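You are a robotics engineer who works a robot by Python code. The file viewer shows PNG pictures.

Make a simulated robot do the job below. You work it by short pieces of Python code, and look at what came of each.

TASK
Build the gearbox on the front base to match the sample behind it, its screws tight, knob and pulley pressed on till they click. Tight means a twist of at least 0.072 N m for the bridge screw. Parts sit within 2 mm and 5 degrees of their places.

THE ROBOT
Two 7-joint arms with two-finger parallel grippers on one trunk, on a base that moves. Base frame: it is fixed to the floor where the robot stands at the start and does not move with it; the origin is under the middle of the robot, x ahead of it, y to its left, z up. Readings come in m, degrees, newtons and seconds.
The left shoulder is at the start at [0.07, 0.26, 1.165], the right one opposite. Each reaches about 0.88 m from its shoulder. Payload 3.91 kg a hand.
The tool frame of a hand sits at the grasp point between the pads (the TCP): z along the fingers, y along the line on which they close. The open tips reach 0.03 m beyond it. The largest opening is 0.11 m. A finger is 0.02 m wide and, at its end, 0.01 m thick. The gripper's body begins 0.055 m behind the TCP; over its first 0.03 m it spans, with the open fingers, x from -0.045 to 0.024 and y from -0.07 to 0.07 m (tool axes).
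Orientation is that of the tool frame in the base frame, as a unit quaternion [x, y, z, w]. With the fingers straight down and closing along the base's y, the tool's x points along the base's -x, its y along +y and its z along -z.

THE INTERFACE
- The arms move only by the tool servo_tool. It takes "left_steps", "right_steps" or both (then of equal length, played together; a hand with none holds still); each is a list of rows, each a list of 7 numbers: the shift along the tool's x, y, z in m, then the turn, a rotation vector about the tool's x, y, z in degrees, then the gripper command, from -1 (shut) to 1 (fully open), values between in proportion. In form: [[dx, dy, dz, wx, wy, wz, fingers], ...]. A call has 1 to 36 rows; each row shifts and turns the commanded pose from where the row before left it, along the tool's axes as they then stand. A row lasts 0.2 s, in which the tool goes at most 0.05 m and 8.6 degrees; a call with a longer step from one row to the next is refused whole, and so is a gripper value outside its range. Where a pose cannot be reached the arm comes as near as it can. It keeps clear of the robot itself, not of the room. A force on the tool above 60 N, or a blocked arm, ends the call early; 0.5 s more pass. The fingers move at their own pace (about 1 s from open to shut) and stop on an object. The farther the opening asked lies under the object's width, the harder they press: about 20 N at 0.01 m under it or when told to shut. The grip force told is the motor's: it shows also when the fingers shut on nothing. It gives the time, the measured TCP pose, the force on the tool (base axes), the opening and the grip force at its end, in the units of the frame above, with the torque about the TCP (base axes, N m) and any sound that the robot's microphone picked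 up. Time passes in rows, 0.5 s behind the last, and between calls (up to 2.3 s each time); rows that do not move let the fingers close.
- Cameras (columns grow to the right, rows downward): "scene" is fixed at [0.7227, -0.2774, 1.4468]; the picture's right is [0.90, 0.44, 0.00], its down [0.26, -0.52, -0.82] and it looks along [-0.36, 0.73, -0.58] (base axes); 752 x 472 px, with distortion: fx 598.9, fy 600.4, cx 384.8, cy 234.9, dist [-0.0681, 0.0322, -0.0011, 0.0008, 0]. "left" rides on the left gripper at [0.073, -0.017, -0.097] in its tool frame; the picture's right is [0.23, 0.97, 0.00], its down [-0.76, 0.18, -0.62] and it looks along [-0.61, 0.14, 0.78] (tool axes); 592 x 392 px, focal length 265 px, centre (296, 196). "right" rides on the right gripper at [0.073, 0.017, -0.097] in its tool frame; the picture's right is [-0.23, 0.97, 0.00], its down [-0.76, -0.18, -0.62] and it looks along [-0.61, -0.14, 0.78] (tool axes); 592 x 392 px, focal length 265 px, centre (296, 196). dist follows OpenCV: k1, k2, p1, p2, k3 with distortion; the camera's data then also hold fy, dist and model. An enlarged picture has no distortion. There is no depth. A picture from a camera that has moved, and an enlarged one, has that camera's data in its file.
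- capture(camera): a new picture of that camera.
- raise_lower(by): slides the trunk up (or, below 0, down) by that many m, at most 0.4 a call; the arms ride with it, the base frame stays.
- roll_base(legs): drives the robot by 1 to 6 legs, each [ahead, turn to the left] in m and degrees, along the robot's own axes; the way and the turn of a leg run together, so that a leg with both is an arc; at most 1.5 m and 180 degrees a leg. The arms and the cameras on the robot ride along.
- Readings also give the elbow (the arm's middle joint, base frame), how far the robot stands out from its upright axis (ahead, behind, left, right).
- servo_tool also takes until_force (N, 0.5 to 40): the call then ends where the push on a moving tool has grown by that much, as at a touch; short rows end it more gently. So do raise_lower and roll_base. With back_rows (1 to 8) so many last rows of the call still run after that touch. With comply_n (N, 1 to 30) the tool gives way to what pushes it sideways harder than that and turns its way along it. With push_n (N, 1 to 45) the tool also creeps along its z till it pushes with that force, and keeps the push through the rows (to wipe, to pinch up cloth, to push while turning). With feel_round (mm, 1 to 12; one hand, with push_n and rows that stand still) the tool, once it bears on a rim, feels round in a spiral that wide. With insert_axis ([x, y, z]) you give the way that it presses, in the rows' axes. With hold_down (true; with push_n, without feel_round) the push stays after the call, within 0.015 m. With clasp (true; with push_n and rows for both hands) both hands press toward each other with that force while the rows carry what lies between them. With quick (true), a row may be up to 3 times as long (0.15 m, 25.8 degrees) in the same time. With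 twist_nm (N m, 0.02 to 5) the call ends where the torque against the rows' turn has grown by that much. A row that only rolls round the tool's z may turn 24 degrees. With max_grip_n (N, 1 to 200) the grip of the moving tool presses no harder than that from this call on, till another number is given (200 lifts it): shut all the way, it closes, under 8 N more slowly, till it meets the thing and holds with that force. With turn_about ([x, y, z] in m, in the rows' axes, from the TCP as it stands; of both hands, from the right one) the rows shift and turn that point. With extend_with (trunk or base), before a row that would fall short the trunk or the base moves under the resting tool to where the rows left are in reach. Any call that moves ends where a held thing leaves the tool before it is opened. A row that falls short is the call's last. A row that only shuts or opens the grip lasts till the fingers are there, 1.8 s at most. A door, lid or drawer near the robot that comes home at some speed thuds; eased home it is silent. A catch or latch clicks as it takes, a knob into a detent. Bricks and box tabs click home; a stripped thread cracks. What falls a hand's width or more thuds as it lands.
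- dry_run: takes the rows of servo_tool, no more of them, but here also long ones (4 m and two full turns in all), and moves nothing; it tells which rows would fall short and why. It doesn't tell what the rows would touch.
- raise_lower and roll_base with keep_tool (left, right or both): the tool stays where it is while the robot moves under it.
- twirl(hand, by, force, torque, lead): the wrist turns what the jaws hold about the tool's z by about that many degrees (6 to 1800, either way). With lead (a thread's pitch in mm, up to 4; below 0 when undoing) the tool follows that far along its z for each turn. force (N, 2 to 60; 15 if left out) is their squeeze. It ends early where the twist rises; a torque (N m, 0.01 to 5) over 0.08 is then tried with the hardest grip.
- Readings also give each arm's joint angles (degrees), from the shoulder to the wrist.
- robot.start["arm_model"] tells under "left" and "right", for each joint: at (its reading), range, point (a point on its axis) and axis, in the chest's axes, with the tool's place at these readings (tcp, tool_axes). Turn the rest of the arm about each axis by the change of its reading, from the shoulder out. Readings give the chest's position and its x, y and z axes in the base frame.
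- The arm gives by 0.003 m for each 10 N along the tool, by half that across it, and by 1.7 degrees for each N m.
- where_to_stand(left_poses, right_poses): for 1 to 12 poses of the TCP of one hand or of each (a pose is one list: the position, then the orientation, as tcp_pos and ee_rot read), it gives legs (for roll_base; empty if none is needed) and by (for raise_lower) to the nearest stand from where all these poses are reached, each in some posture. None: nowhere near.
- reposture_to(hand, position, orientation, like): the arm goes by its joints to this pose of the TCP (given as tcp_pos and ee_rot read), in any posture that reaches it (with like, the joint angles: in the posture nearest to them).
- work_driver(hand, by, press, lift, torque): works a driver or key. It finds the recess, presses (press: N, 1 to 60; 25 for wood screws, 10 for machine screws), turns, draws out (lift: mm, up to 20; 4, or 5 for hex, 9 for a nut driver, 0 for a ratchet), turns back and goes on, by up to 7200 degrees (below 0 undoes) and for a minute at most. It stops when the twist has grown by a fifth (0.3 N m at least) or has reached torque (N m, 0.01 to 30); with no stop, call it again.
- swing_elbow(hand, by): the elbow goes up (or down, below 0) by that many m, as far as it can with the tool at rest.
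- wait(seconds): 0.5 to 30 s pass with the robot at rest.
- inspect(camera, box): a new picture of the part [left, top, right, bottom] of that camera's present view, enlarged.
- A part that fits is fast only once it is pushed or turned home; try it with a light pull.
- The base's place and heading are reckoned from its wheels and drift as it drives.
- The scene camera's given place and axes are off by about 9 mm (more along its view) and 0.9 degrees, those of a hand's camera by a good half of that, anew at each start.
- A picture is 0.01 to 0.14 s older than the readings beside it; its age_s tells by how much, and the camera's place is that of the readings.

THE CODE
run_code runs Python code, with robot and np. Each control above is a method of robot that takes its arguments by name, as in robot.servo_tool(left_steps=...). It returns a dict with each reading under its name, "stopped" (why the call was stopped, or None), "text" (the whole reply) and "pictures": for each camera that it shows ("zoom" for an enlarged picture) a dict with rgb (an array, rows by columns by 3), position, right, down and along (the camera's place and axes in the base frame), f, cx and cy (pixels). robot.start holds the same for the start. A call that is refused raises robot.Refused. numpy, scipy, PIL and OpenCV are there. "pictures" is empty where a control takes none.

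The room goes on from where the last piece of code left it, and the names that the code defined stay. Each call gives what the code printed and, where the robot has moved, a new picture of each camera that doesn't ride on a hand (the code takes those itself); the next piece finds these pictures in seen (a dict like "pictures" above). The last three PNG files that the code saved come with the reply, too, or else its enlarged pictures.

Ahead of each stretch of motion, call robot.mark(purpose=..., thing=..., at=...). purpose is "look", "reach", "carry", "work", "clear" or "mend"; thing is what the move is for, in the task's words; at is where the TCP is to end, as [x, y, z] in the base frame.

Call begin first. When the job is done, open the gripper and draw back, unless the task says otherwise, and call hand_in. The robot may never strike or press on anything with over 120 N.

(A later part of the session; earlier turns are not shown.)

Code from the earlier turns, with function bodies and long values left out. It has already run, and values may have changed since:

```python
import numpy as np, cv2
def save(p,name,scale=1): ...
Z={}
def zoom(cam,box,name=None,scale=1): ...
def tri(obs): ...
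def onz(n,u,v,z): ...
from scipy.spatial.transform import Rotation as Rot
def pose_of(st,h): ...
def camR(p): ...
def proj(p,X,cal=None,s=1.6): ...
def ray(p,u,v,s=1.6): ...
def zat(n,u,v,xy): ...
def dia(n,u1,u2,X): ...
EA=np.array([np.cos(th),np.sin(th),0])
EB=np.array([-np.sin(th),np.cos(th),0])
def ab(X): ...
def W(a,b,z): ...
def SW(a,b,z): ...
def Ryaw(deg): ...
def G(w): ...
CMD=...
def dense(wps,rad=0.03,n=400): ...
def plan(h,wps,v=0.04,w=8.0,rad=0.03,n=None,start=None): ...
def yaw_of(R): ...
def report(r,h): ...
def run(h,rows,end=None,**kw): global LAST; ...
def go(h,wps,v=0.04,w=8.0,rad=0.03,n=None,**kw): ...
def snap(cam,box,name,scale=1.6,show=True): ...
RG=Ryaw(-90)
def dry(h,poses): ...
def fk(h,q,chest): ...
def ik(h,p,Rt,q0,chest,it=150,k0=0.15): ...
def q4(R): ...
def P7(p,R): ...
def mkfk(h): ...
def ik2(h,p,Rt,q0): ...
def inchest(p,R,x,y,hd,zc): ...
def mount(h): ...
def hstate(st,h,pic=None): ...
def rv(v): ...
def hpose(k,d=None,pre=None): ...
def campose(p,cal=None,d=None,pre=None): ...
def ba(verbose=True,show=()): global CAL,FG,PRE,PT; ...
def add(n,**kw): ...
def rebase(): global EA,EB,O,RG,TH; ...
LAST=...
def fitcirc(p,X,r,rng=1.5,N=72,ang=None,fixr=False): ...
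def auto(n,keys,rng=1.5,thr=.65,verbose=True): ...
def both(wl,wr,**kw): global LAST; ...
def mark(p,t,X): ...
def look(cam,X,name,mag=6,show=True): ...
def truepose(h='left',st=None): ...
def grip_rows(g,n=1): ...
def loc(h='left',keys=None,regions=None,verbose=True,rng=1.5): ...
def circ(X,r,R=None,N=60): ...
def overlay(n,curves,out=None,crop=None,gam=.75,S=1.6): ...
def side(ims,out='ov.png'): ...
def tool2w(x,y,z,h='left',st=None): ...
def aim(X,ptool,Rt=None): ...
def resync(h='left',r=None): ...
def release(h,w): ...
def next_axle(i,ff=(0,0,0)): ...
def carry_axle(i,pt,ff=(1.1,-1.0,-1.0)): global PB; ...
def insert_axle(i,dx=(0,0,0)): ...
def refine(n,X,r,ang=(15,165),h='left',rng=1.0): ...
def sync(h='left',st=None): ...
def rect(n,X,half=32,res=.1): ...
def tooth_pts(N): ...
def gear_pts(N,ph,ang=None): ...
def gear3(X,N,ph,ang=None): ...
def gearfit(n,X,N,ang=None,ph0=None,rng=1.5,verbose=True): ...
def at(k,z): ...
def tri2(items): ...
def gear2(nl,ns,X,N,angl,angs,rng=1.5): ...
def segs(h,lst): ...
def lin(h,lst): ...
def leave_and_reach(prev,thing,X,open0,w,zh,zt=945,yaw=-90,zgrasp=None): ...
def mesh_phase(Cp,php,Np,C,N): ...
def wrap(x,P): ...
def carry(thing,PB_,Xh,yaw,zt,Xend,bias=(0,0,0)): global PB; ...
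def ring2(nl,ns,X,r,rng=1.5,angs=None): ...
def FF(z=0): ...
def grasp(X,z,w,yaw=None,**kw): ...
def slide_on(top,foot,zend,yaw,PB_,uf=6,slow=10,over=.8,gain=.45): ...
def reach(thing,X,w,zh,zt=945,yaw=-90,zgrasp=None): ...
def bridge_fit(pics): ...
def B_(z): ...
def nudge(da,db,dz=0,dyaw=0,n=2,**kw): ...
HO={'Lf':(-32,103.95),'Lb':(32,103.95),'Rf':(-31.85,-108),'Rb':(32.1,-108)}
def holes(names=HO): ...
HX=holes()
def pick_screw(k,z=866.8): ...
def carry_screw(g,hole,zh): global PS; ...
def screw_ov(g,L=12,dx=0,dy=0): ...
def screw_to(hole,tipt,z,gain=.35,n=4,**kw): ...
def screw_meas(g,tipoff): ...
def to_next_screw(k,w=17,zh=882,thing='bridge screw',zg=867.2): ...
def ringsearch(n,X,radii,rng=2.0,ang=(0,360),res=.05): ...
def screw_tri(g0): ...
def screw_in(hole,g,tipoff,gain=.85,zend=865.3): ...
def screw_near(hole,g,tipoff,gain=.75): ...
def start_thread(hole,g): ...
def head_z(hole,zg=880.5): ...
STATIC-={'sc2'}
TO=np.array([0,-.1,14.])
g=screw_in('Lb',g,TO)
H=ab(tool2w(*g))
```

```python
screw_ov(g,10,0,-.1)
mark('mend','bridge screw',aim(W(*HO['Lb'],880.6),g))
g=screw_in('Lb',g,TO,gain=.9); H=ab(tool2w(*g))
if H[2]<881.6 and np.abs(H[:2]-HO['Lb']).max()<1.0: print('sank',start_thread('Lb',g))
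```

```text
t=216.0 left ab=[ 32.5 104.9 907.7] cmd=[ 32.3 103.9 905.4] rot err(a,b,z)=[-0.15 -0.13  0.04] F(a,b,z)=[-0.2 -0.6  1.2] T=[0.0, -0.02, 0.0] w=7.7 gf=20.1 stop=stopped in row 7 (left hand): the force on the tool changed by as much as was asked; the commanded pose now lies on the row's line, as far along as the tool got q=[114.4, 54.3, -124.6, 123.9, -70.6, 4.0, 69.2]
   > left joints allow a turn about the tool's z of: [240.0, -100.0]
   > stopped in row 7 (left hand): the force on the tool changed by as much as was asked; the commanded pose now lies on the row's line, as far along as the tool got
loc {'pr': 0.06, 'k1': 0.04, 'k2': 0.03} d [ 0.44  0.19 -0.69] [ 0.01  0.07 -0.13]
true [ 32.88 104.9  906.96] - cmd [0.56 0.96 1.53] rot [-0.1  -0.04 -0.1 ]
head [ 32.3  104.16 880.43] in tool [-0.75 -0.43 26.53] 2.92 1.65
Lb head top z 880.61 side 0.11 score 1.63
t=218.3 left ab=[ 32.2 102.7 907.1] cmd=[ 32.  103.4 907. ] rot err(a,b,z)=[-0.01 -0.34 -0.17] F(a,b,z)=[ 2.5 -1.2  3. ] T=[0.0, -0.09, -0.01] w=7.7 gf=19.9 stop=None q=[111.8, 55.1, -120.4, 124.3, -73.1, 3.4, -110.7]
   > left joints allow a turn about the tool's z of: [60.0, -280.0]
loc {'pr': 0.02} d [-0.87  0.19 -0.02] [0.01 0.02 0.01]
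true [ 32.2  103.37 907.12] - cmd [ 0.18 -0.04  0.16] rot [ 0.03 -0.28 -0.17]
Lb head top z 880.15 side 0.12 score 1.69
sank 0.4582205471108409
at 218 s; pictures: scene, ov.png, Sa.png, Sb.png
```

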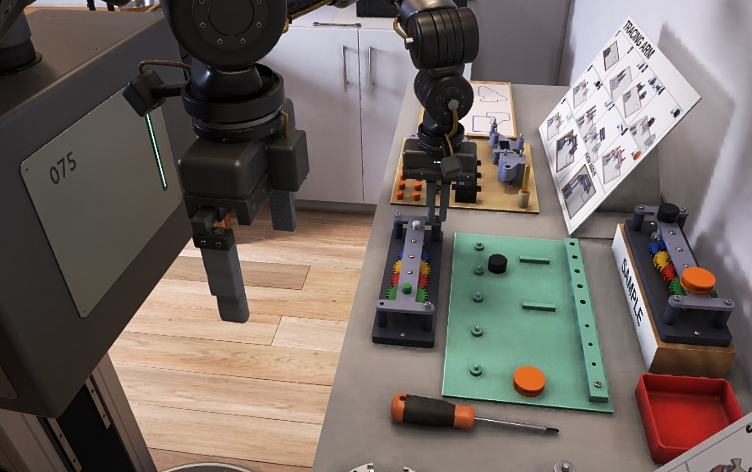

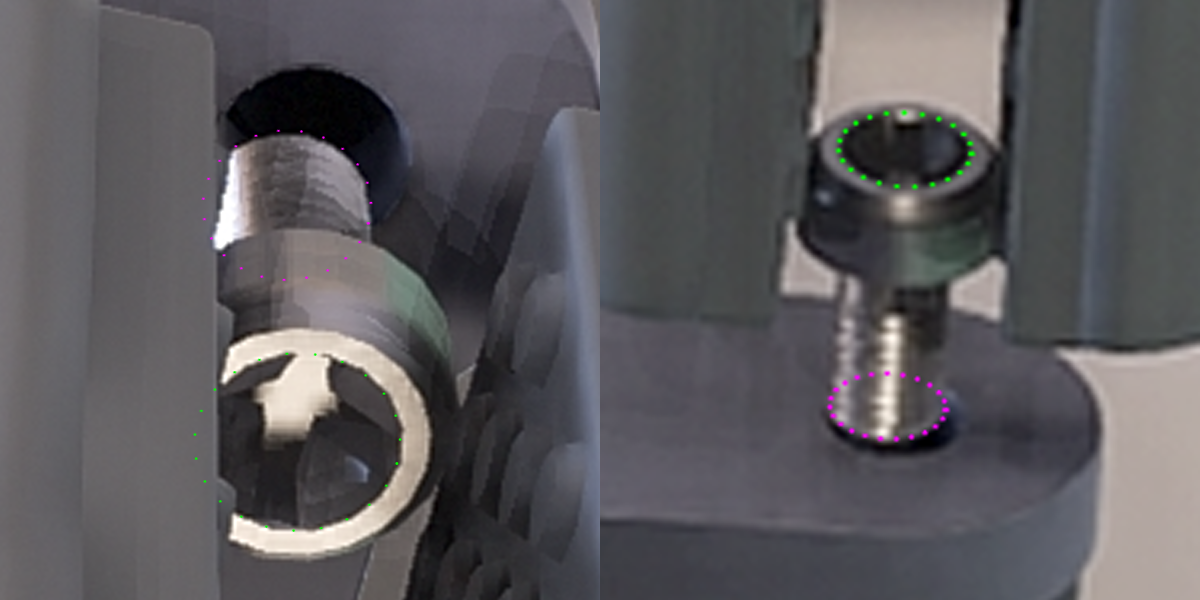

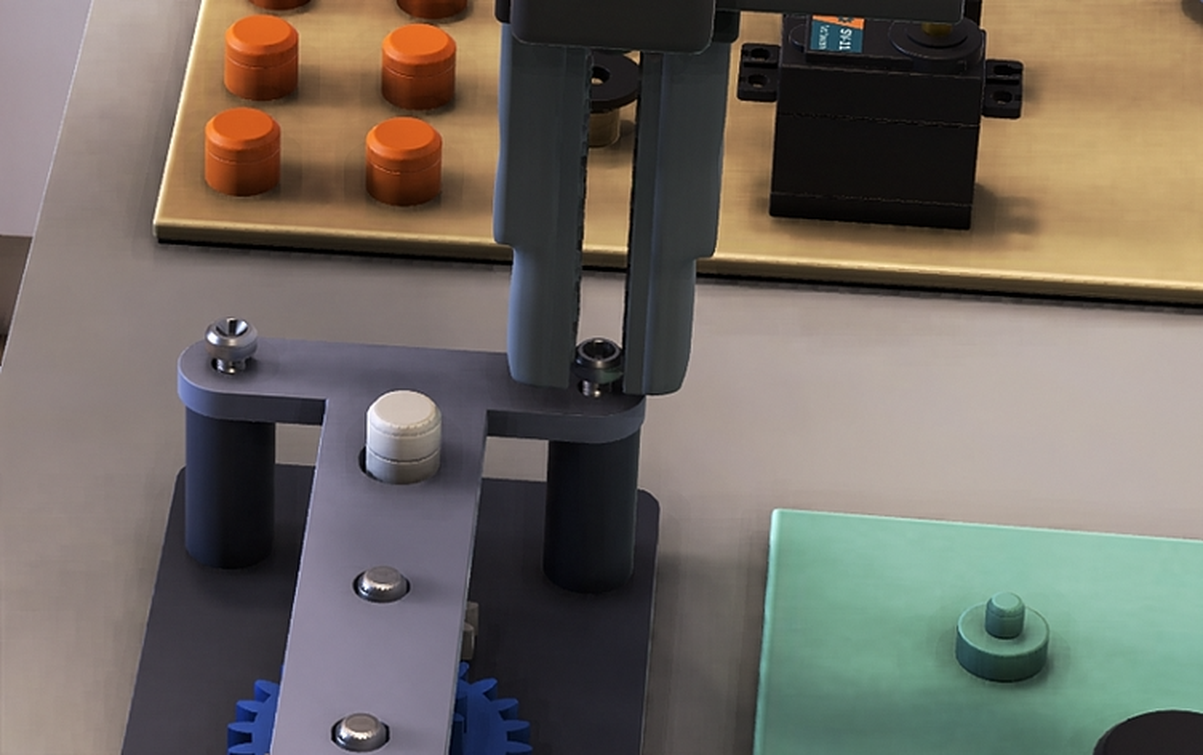

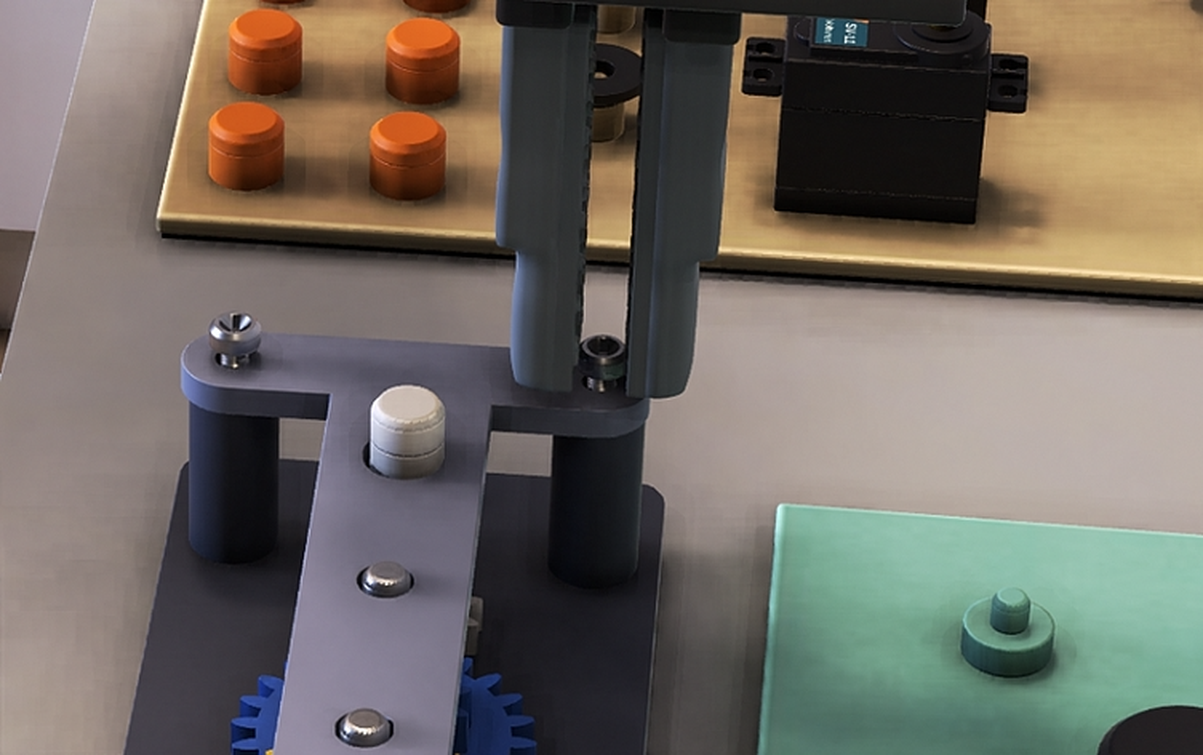

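```python
STATIC-={'hLb'}
R,t=to_next_screw('sc3'); head_z('Lb'); HX.update(holes(['Rf'])); PT['hRf']=HX['Rf']
STATIC-={'sc3'}
g=pick_screw('sc3',z=866.3)
assert .007<LAST['left_gripper_width']<.0095
R,t=carry_screw(g,'Rf',888)
g=screw_tri([g[0],-.1,g[2]]); screw_ov(g,10); print(ab(tool2w(g[0],g[1],g[2]+14)))
```

```text
t=219.5 left ab=[ 32.3 102.8 906.9] cmd=[ 32.2 103.4 907.1] rot err(a,b,z)=[ 0.06  0.01 -0.01] F(a,b,z)=[-0.3  0.2 -0.5] T=[-0.01, 0.01, 0.01] w=17.0 gf=0.1 stop=None q=[111.7, 55.1, -120.4, 124.1, -73.1, 3.4, -110.9]
   > left_mean force: [0.24, -0.34, 0.46]
   > right_mean force: [-0.09, -0.08, -0.1]
   > left joints allow a turn about the tool's z of: [60.0, -280.0]
t=225.1 left ab=[ 255.7 -188.4  880. ] cmd=[ 255.7 -190.5  882. ] rot err(a,b,z)=[0.12 0.23 0.38] F(a,b,z)=[-0.7  0.  -0.6] T=[-0.01, 0.0, 0.0] w=17.0 gf=0.0 stop=None q=[96.7, -6.7, -125.7, 41.3, -69.4, 31.5, 55.2]
   > left joints allow a turn about the tool's z of: [250.0, -130.0]
loc {'sc3': 0.03, 'pulley': 0.01} d [-0.04 -0.77  0.03] [-0.01 -0.    0.01]
true [ 255.55 -189.05  879.2 ] - cmd [-0.16  1.47 -2.8 ] rot [0.12 0.25 0.37]
Lb head top z 880.19 side 0.16 score 1.5
Rf [0.06 0.16] 2.95 0.97
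t=226.9 left ab=[ 255.9 -191.   869. ] cmd=[ 255.5 -190.1  866.3] rot err(a,b,z)=[ 0.17 -0.44 -0.19] F(a,b,z)=[-0.1  1.1  3.1] T=[0.03, 0.0, -0.01] w=8.0 gf=19.9 stop=None q=[95.5, -6.6, -125.4, 41.6, -68.4, 29.7, 55.4]
   > left joints allow a turn about the tool's z of: [250.0, -130.0]
loc {'pulley': 0.03} d [-0.76  0.54 -0.15] [ 0.01  0.   -0.03]
true [ 255.24 -190.48  868.13] - cmd [-0.21 -0.35  1.83] rot [ 0.19 -0.39 -0.21]
expected in tool [-0.21  0.02 26.93]
t=230.3 left ab=[ -31.6 -106.6  918.3] cmd=[ -31.8 -107.1  918. ] rot err(a,b,z)=[-0.04  0.25  0.29] F(a,b,z)=[-0.5 -0.2  0.2] T=[0.01, 0.0, 0.02] w=8.0 gf=19.9 stop=None q=[107.1, 21.4, -108.6, 135.9, -70.1, 2.8, 116.0]
   > left joints allow a turn about the tool's z of: [280.0, -50.0]
loc {'pg': 0.02, 'py': 0.05, 'pb': 0.13, 'pulley': 0.07} d [ 0.51 -0.57  0.15] [-0.02  0.01 -0.05]
true [ -30.98 -107.98  918.39] - cmd [ 0.81 -0.83  0.39] rot [-0.06  0.27  0.29]
head [ -31.38 -107.92  892.04] in tool [ 0.09 -0.27 26.34] 1.91 1.84
[ -31.4473 -107.9313  878.0451]
at 230 s; pictures: scene, La.png, Sa.png, ov.png
```

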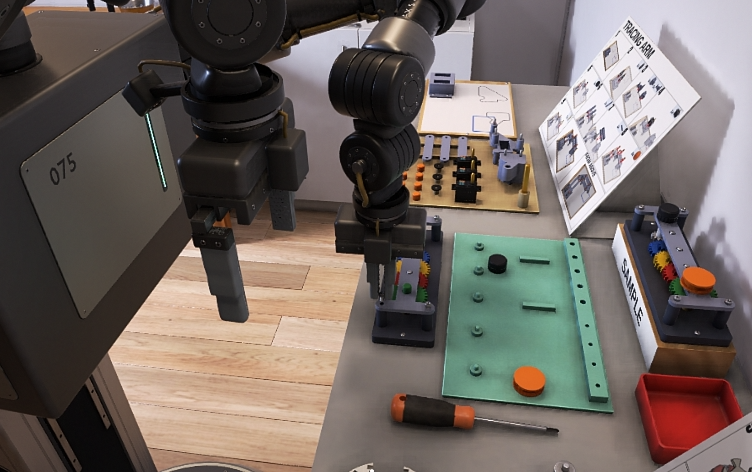

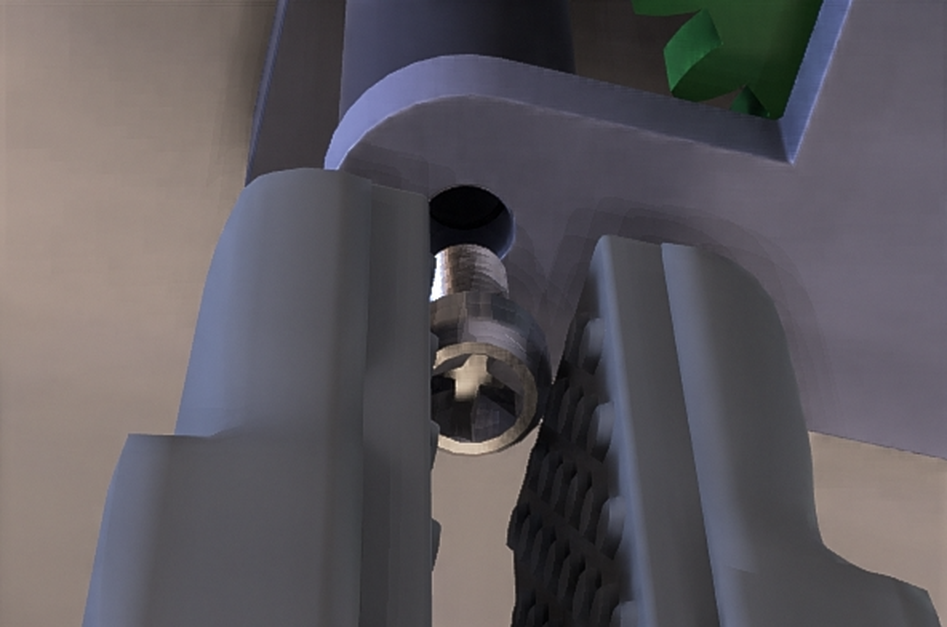

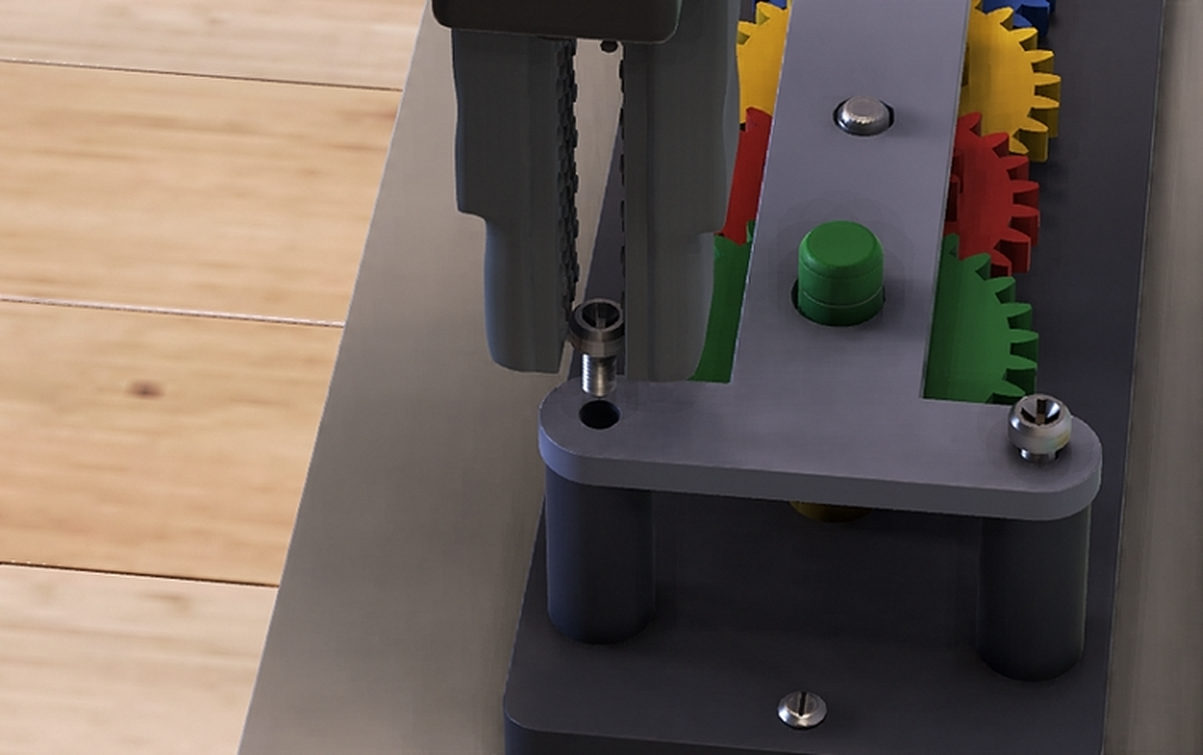

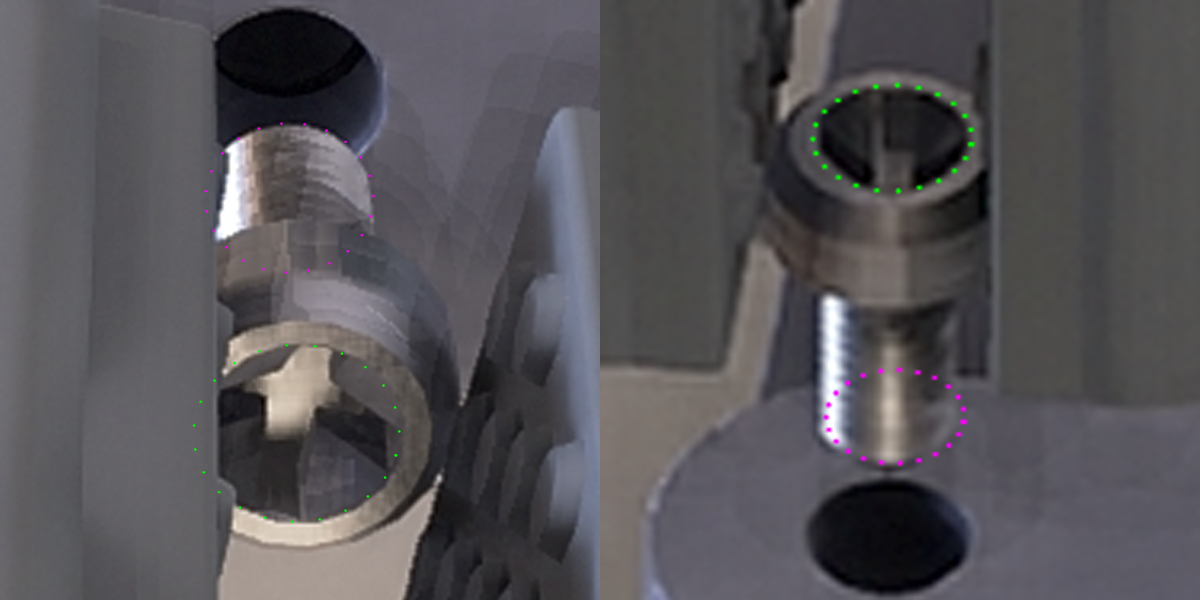

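```python
TO=np.array([0,-.15,14.])
g=screw_near('Rf',g,TO,gain=.8); g=screw_in('Rf',g,TO); H=ab(tool2w(*g))
if H[2]<881.6 and np.abs(H[:2]-HO['Rf']).max()<1.0: print('sank',start_thread('Rf',g))
```

```text
t=231.1 left ab=[ -31.6 -107.   914.4] cmd=[ -31.2 -107.9  915.3] rot err(a,b,z)=[ 0.02 -0.02 -0.  ] F(a,b,z)=[-0.6 -1.1 -0.7] T=[0.01, -0.02, -0.01] w=8.0 gf=19.7 stop=None q=[106.6, 21.3, -108.8, 135.7, -70.1, 2.1, 115.8]
   > left joints allow a turn about the tool's z of: [280.0, -50.0]
loc {'pg': 0.05, 'py': 0.04, 'pb': 0.14, 'pulley': 0.08} d [ 0.43 -0.46  0.44] [-0.04 -0.01 -0.02]
true [ -30.59 -107.76  914.53] - cmd [ 0.56  0.18 -0.81] rot [-0.01 -0.08 -0.03]
head [ -30.99 -107.68  888.24] in tool [ 0.12 -0.31 26.29] 1.85 1.75
tip [ -31.19 -107.7   874.24] off [0.62 0.19]
t=233.1 left ab=[ -32.4 -108.1  908. ] cmd=[ -31.1 -107.9  905.6] rot err(a,b,z)=[0.03 0.06 0.02] F(a,b,z)=[ 0.2 -0.8  0.2] T=[0.0, 0.03, 0.02] w=7.7 gf=19.9 stop=stopped in row 7 (left hand): the force on the tool changed by as much as was asked; the commanded pose now lies on the row's line, as far along as the tool got q=[105.8, 21.0, -110.1, 135.5, -69.4, 0.6, 115.6]
   > left joints allow a turn about the tool's z of: [280.0, -50.0]
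   > stopped in row 7 (left hand): the force on the tool changed by as much as was asked; the commanded pose now lies on the row's line, as far along as the tool got
loc {'pg': 0.01, 'py': 0.04, 'pulley': 0.03} d [ 0.56  0.43 -0.04] [0.04 0.02 0.01]
true [ -31.6  -107.78  907.49] - cmd [-0.48  0.15  1.91] rot [0.04 0.03 0.03]
head [ -31.88 -107.97  880.65] in tool [-0.18 -0.17 26.84] 1.97 1.84
Rf head top z 880.69 side 0.01 score 1.86
t=235.4 left ab=[ -32.  -108.6  907.2] cmd=[ -31.9 -108.1  907.5] rot err(a,b,z)=[-0.17  0.05 -0.17] F(a,b,z)=[-0.7 -2.4  1.7] T=[-0.08, -0.08, -0.02] w=7.7 gf=19.8 stop=None q=[101.3, 22.4, -103.8, 135.4, -75.6, 0.9, -64.7]
   > left joints allow a turn about the tool's z of: [100.0, -230.0]
loc {'py': 0.01} d [-0.25  0.24  0.03] [0.01 0.01 0.02]
true [ -31.7  -108.16  906.93] - cmd [ 0.24 -0.02 -0.57] rot [-0.19  0.08 -0.16]
Rf head top z 880.27 side 0.02 score 1.81
sank 0.41675204245234454
at 235 s; pictures: scene, Sa.png, Sb.png
```

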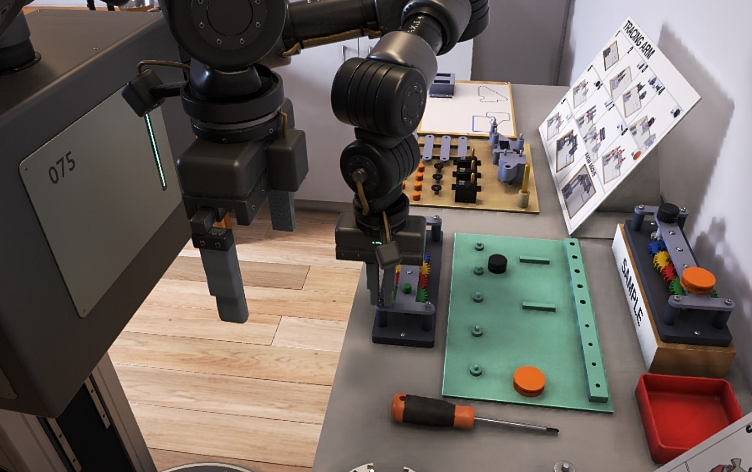

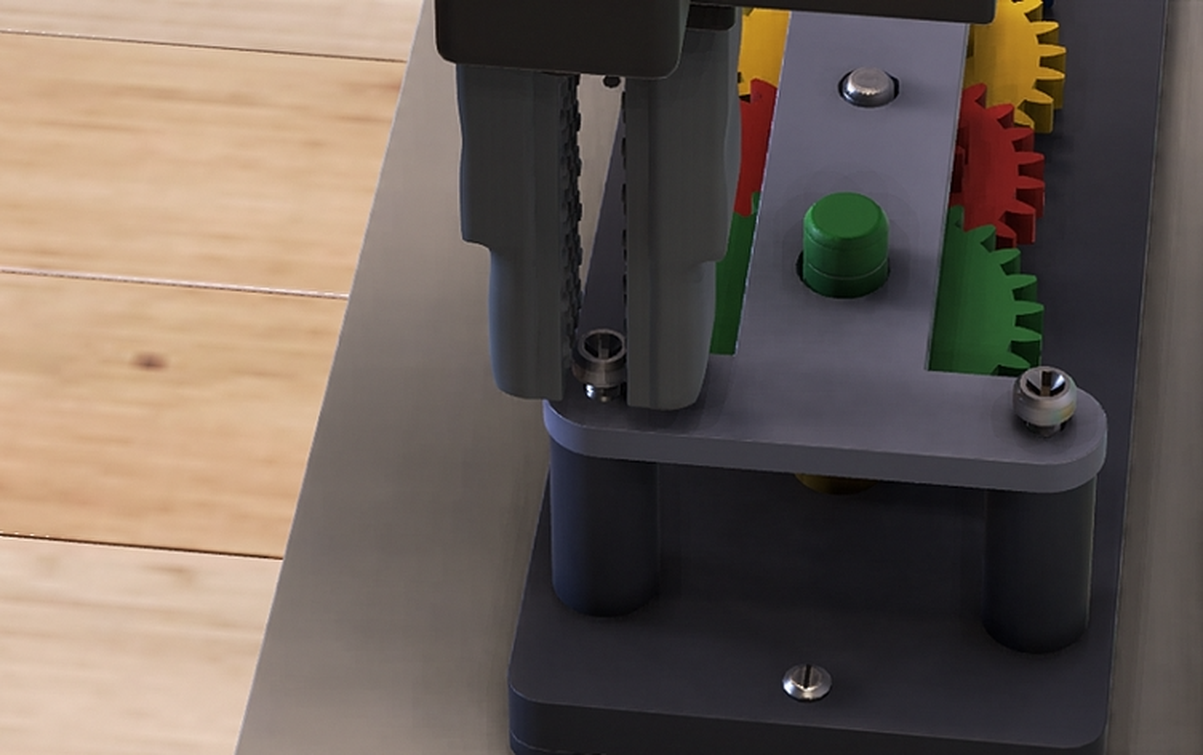

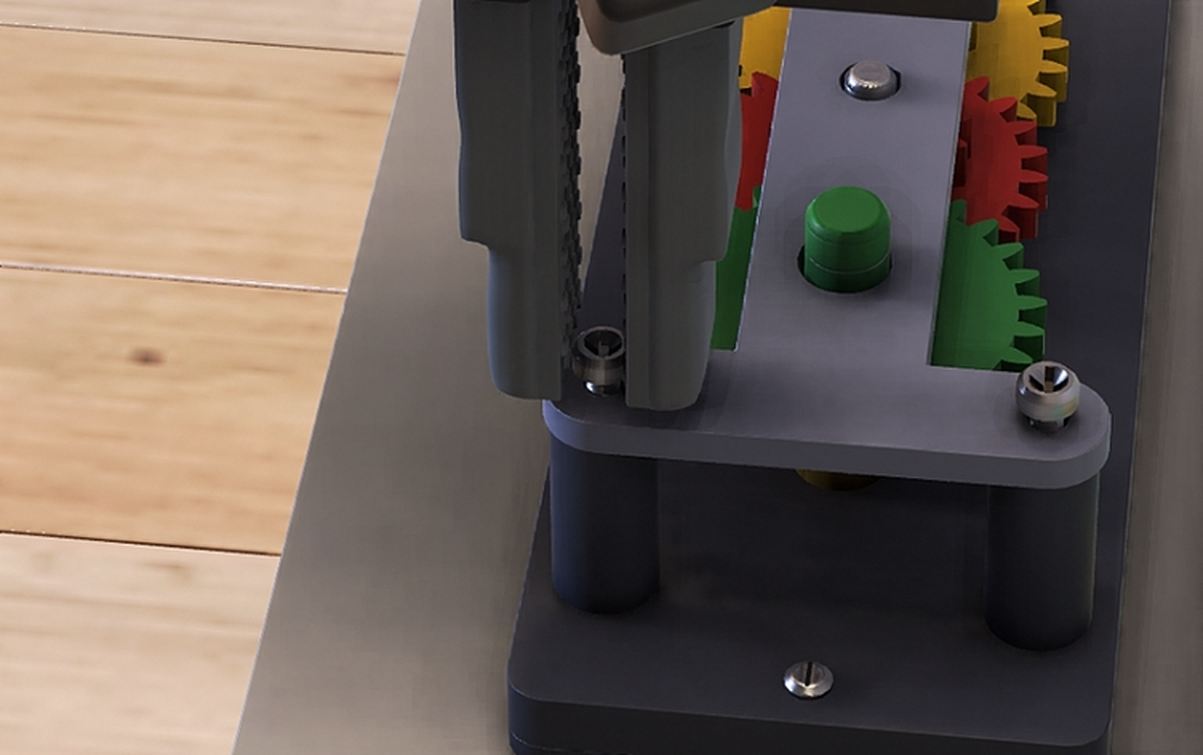

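```python
look('scene',W(50,-254,836),'D1'); look('scene',W(155,-255,830),'D2')
p=snap('right',None,'Rf',2)
```

```text
at 235 s; pictures: D1.png, D2.png, Rf.png
```

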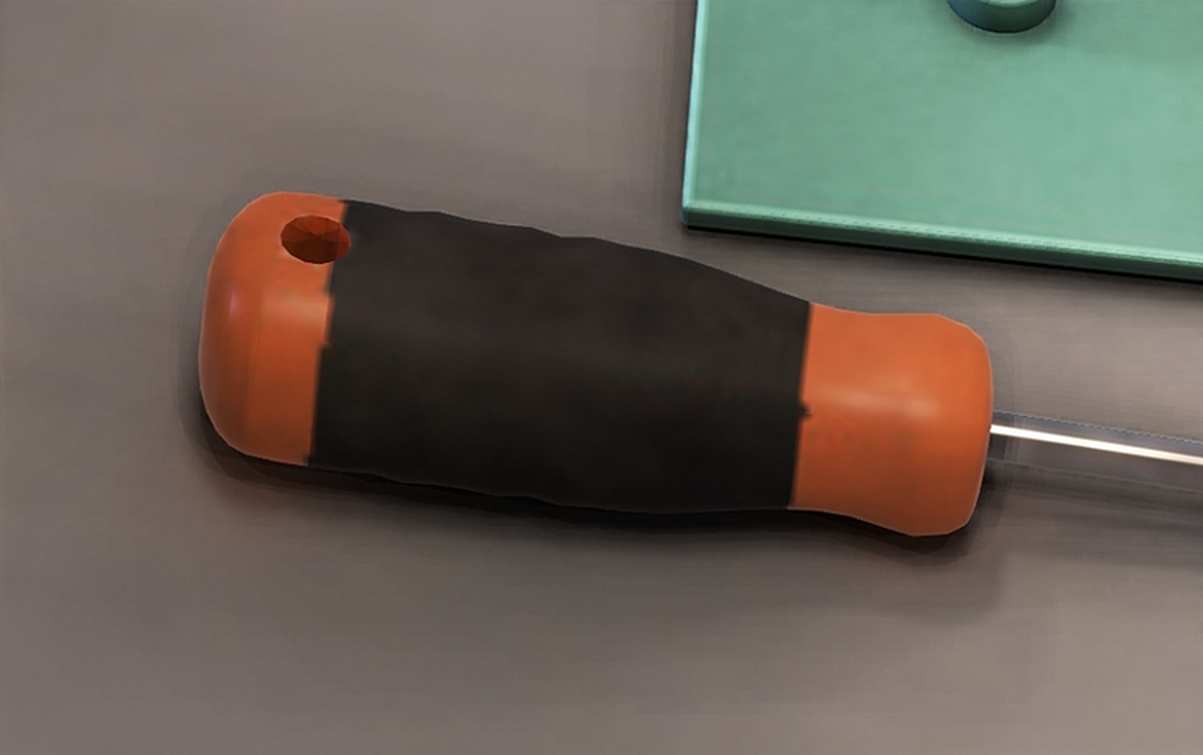

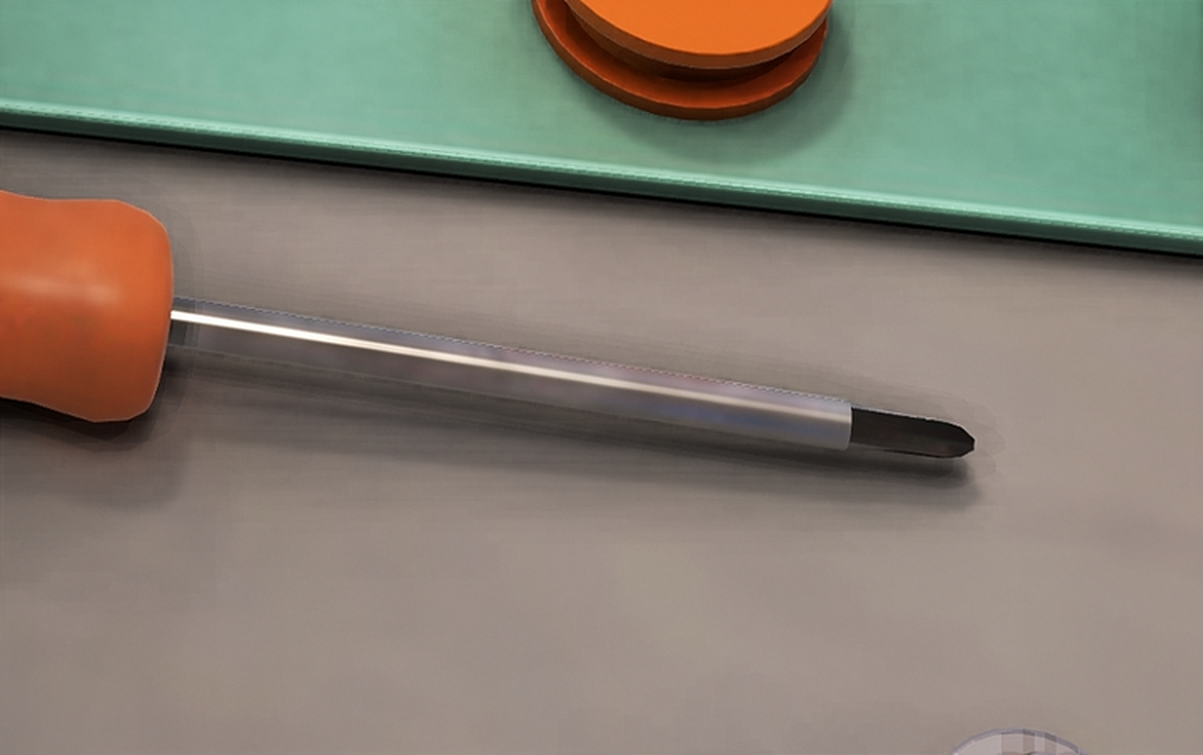

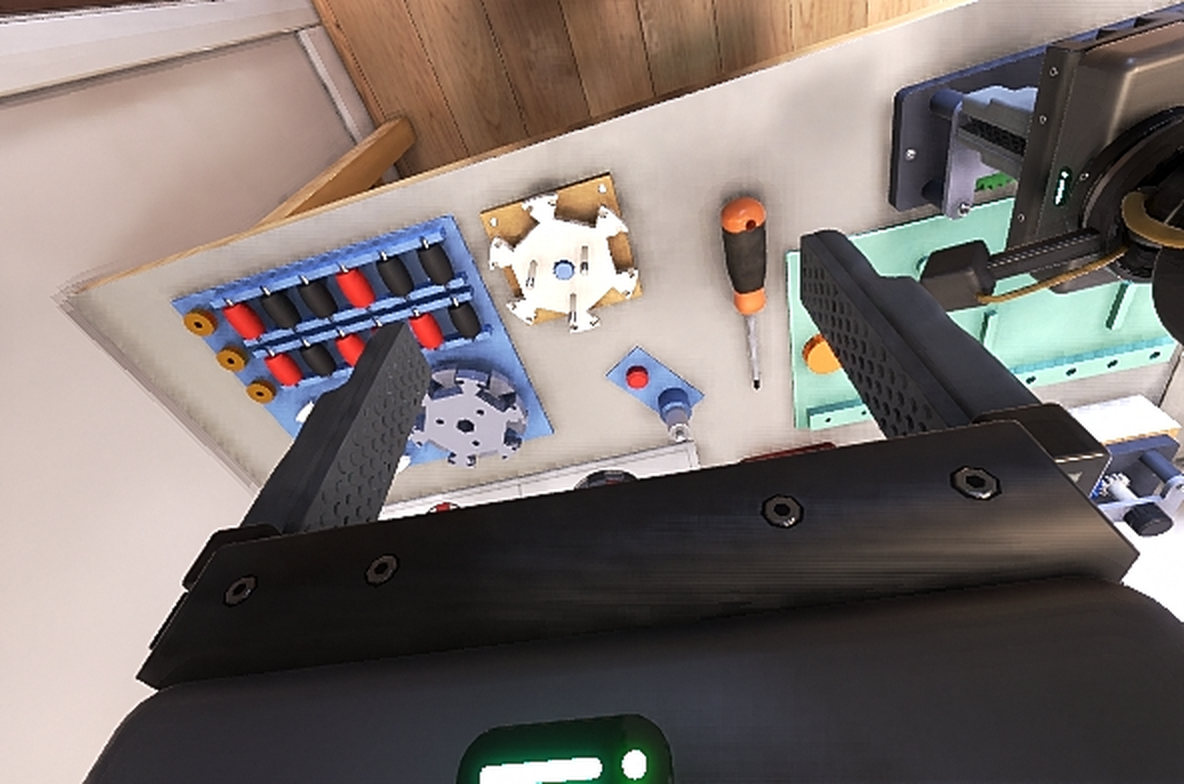

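```python
from PIL import Image
for c in ['scene','right','left']:
    r=robot.capture(camera=c)
    p=r['pictures'][c]
    im=Image.fromarray(p['rgb'].astype(np.uint8)); im=im.resize((im.width*2,im.height*2),Image.LANCZOS); im.save(f'cap_{c}.png')
```

```text
at 235 s; pictures: cap_scene.png, cap_right.png, cap_left.png
```

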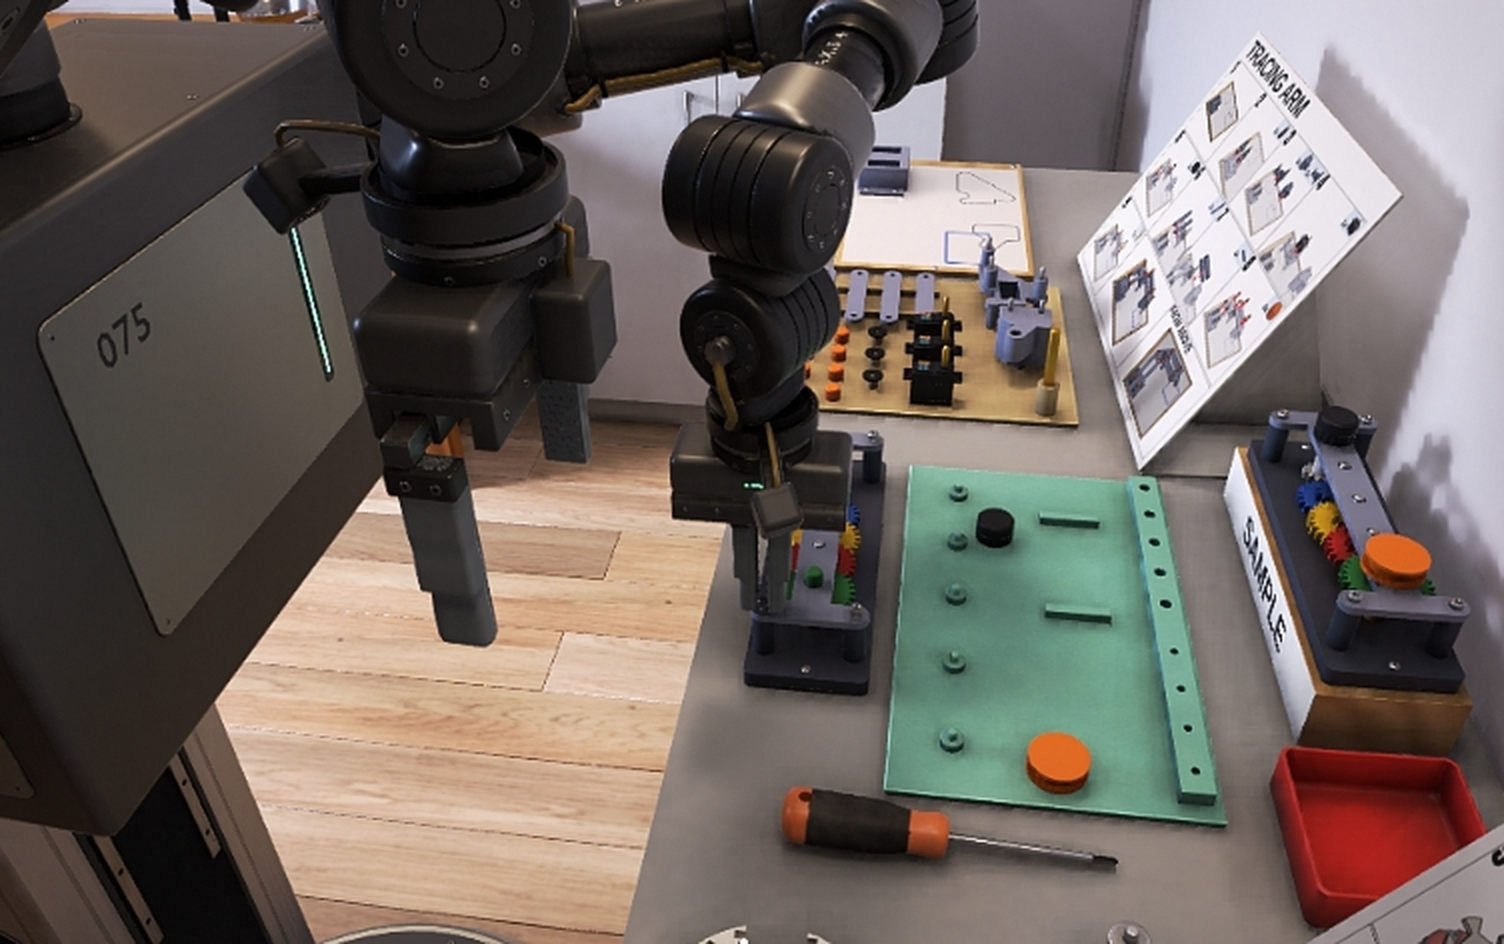

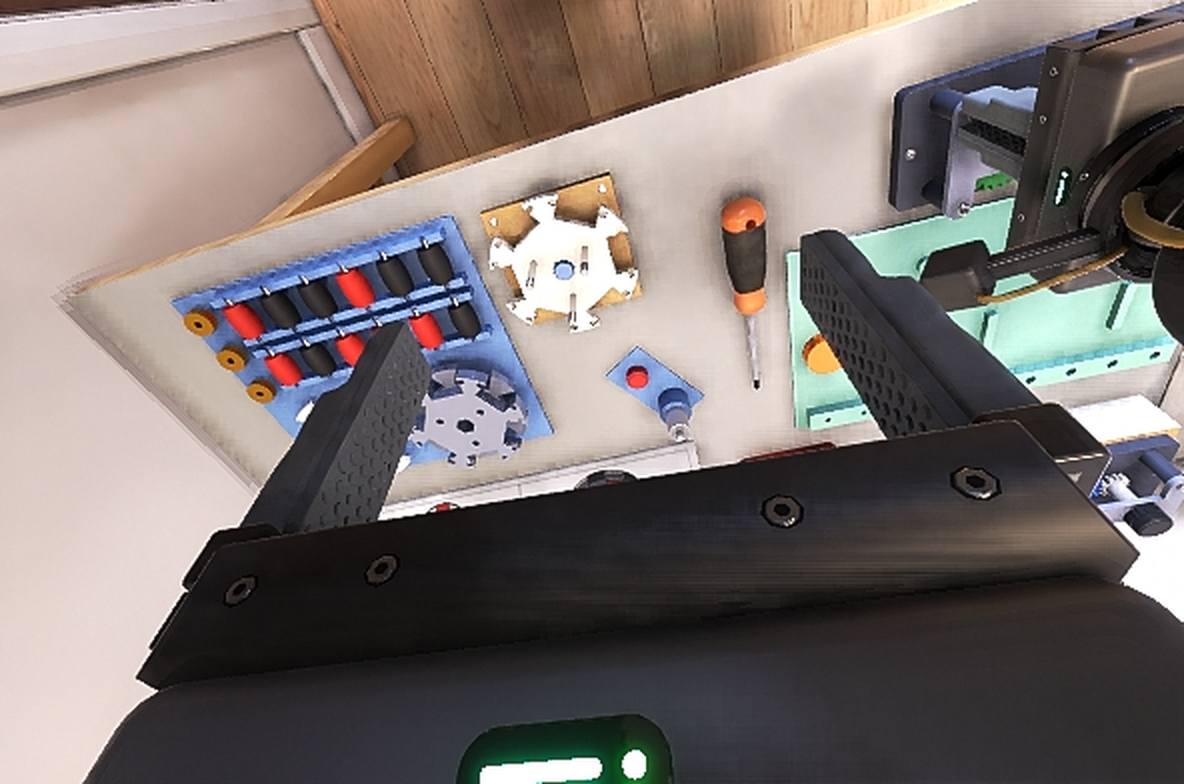

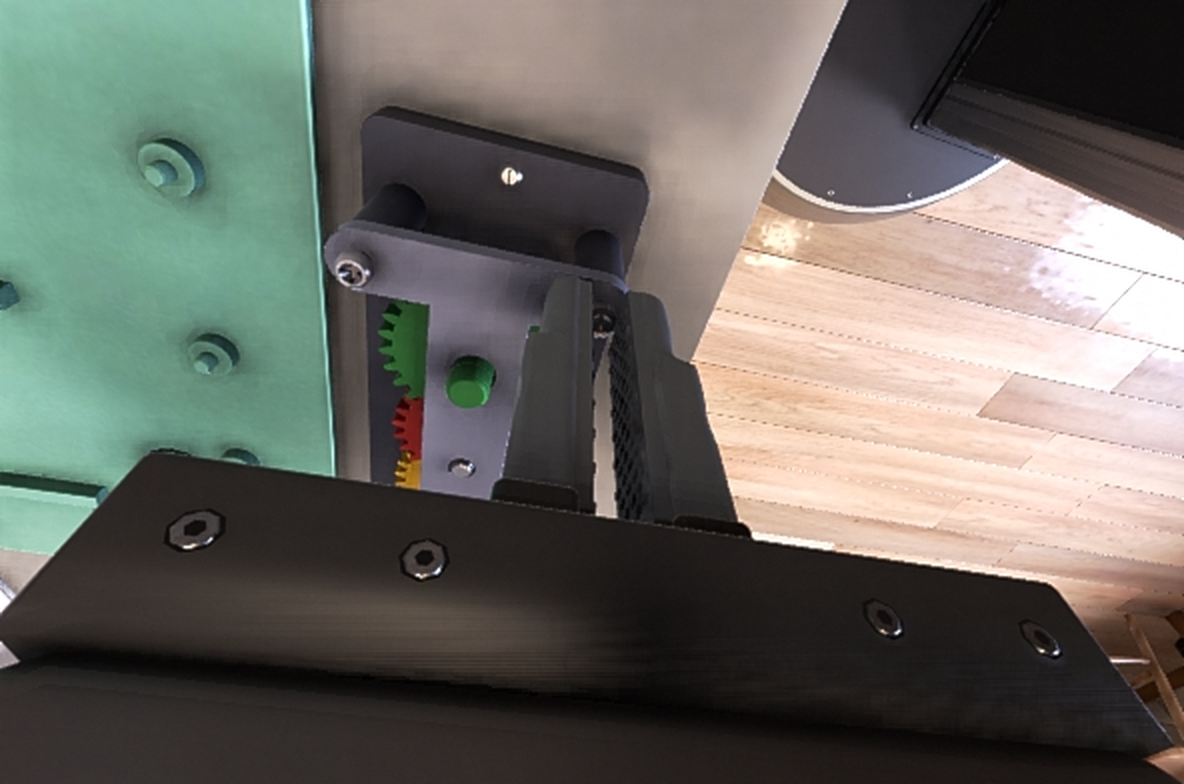

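```python
look('scene',W(50,-254,834),'D1',mag=6); look('scene',W(160,-255,828),'D2',mag=6); look('right',W(90,-254,834),'D3',mag=3.5)
```

```text
at 235 s; pictures: D1.png, D2.png, D3.png
```

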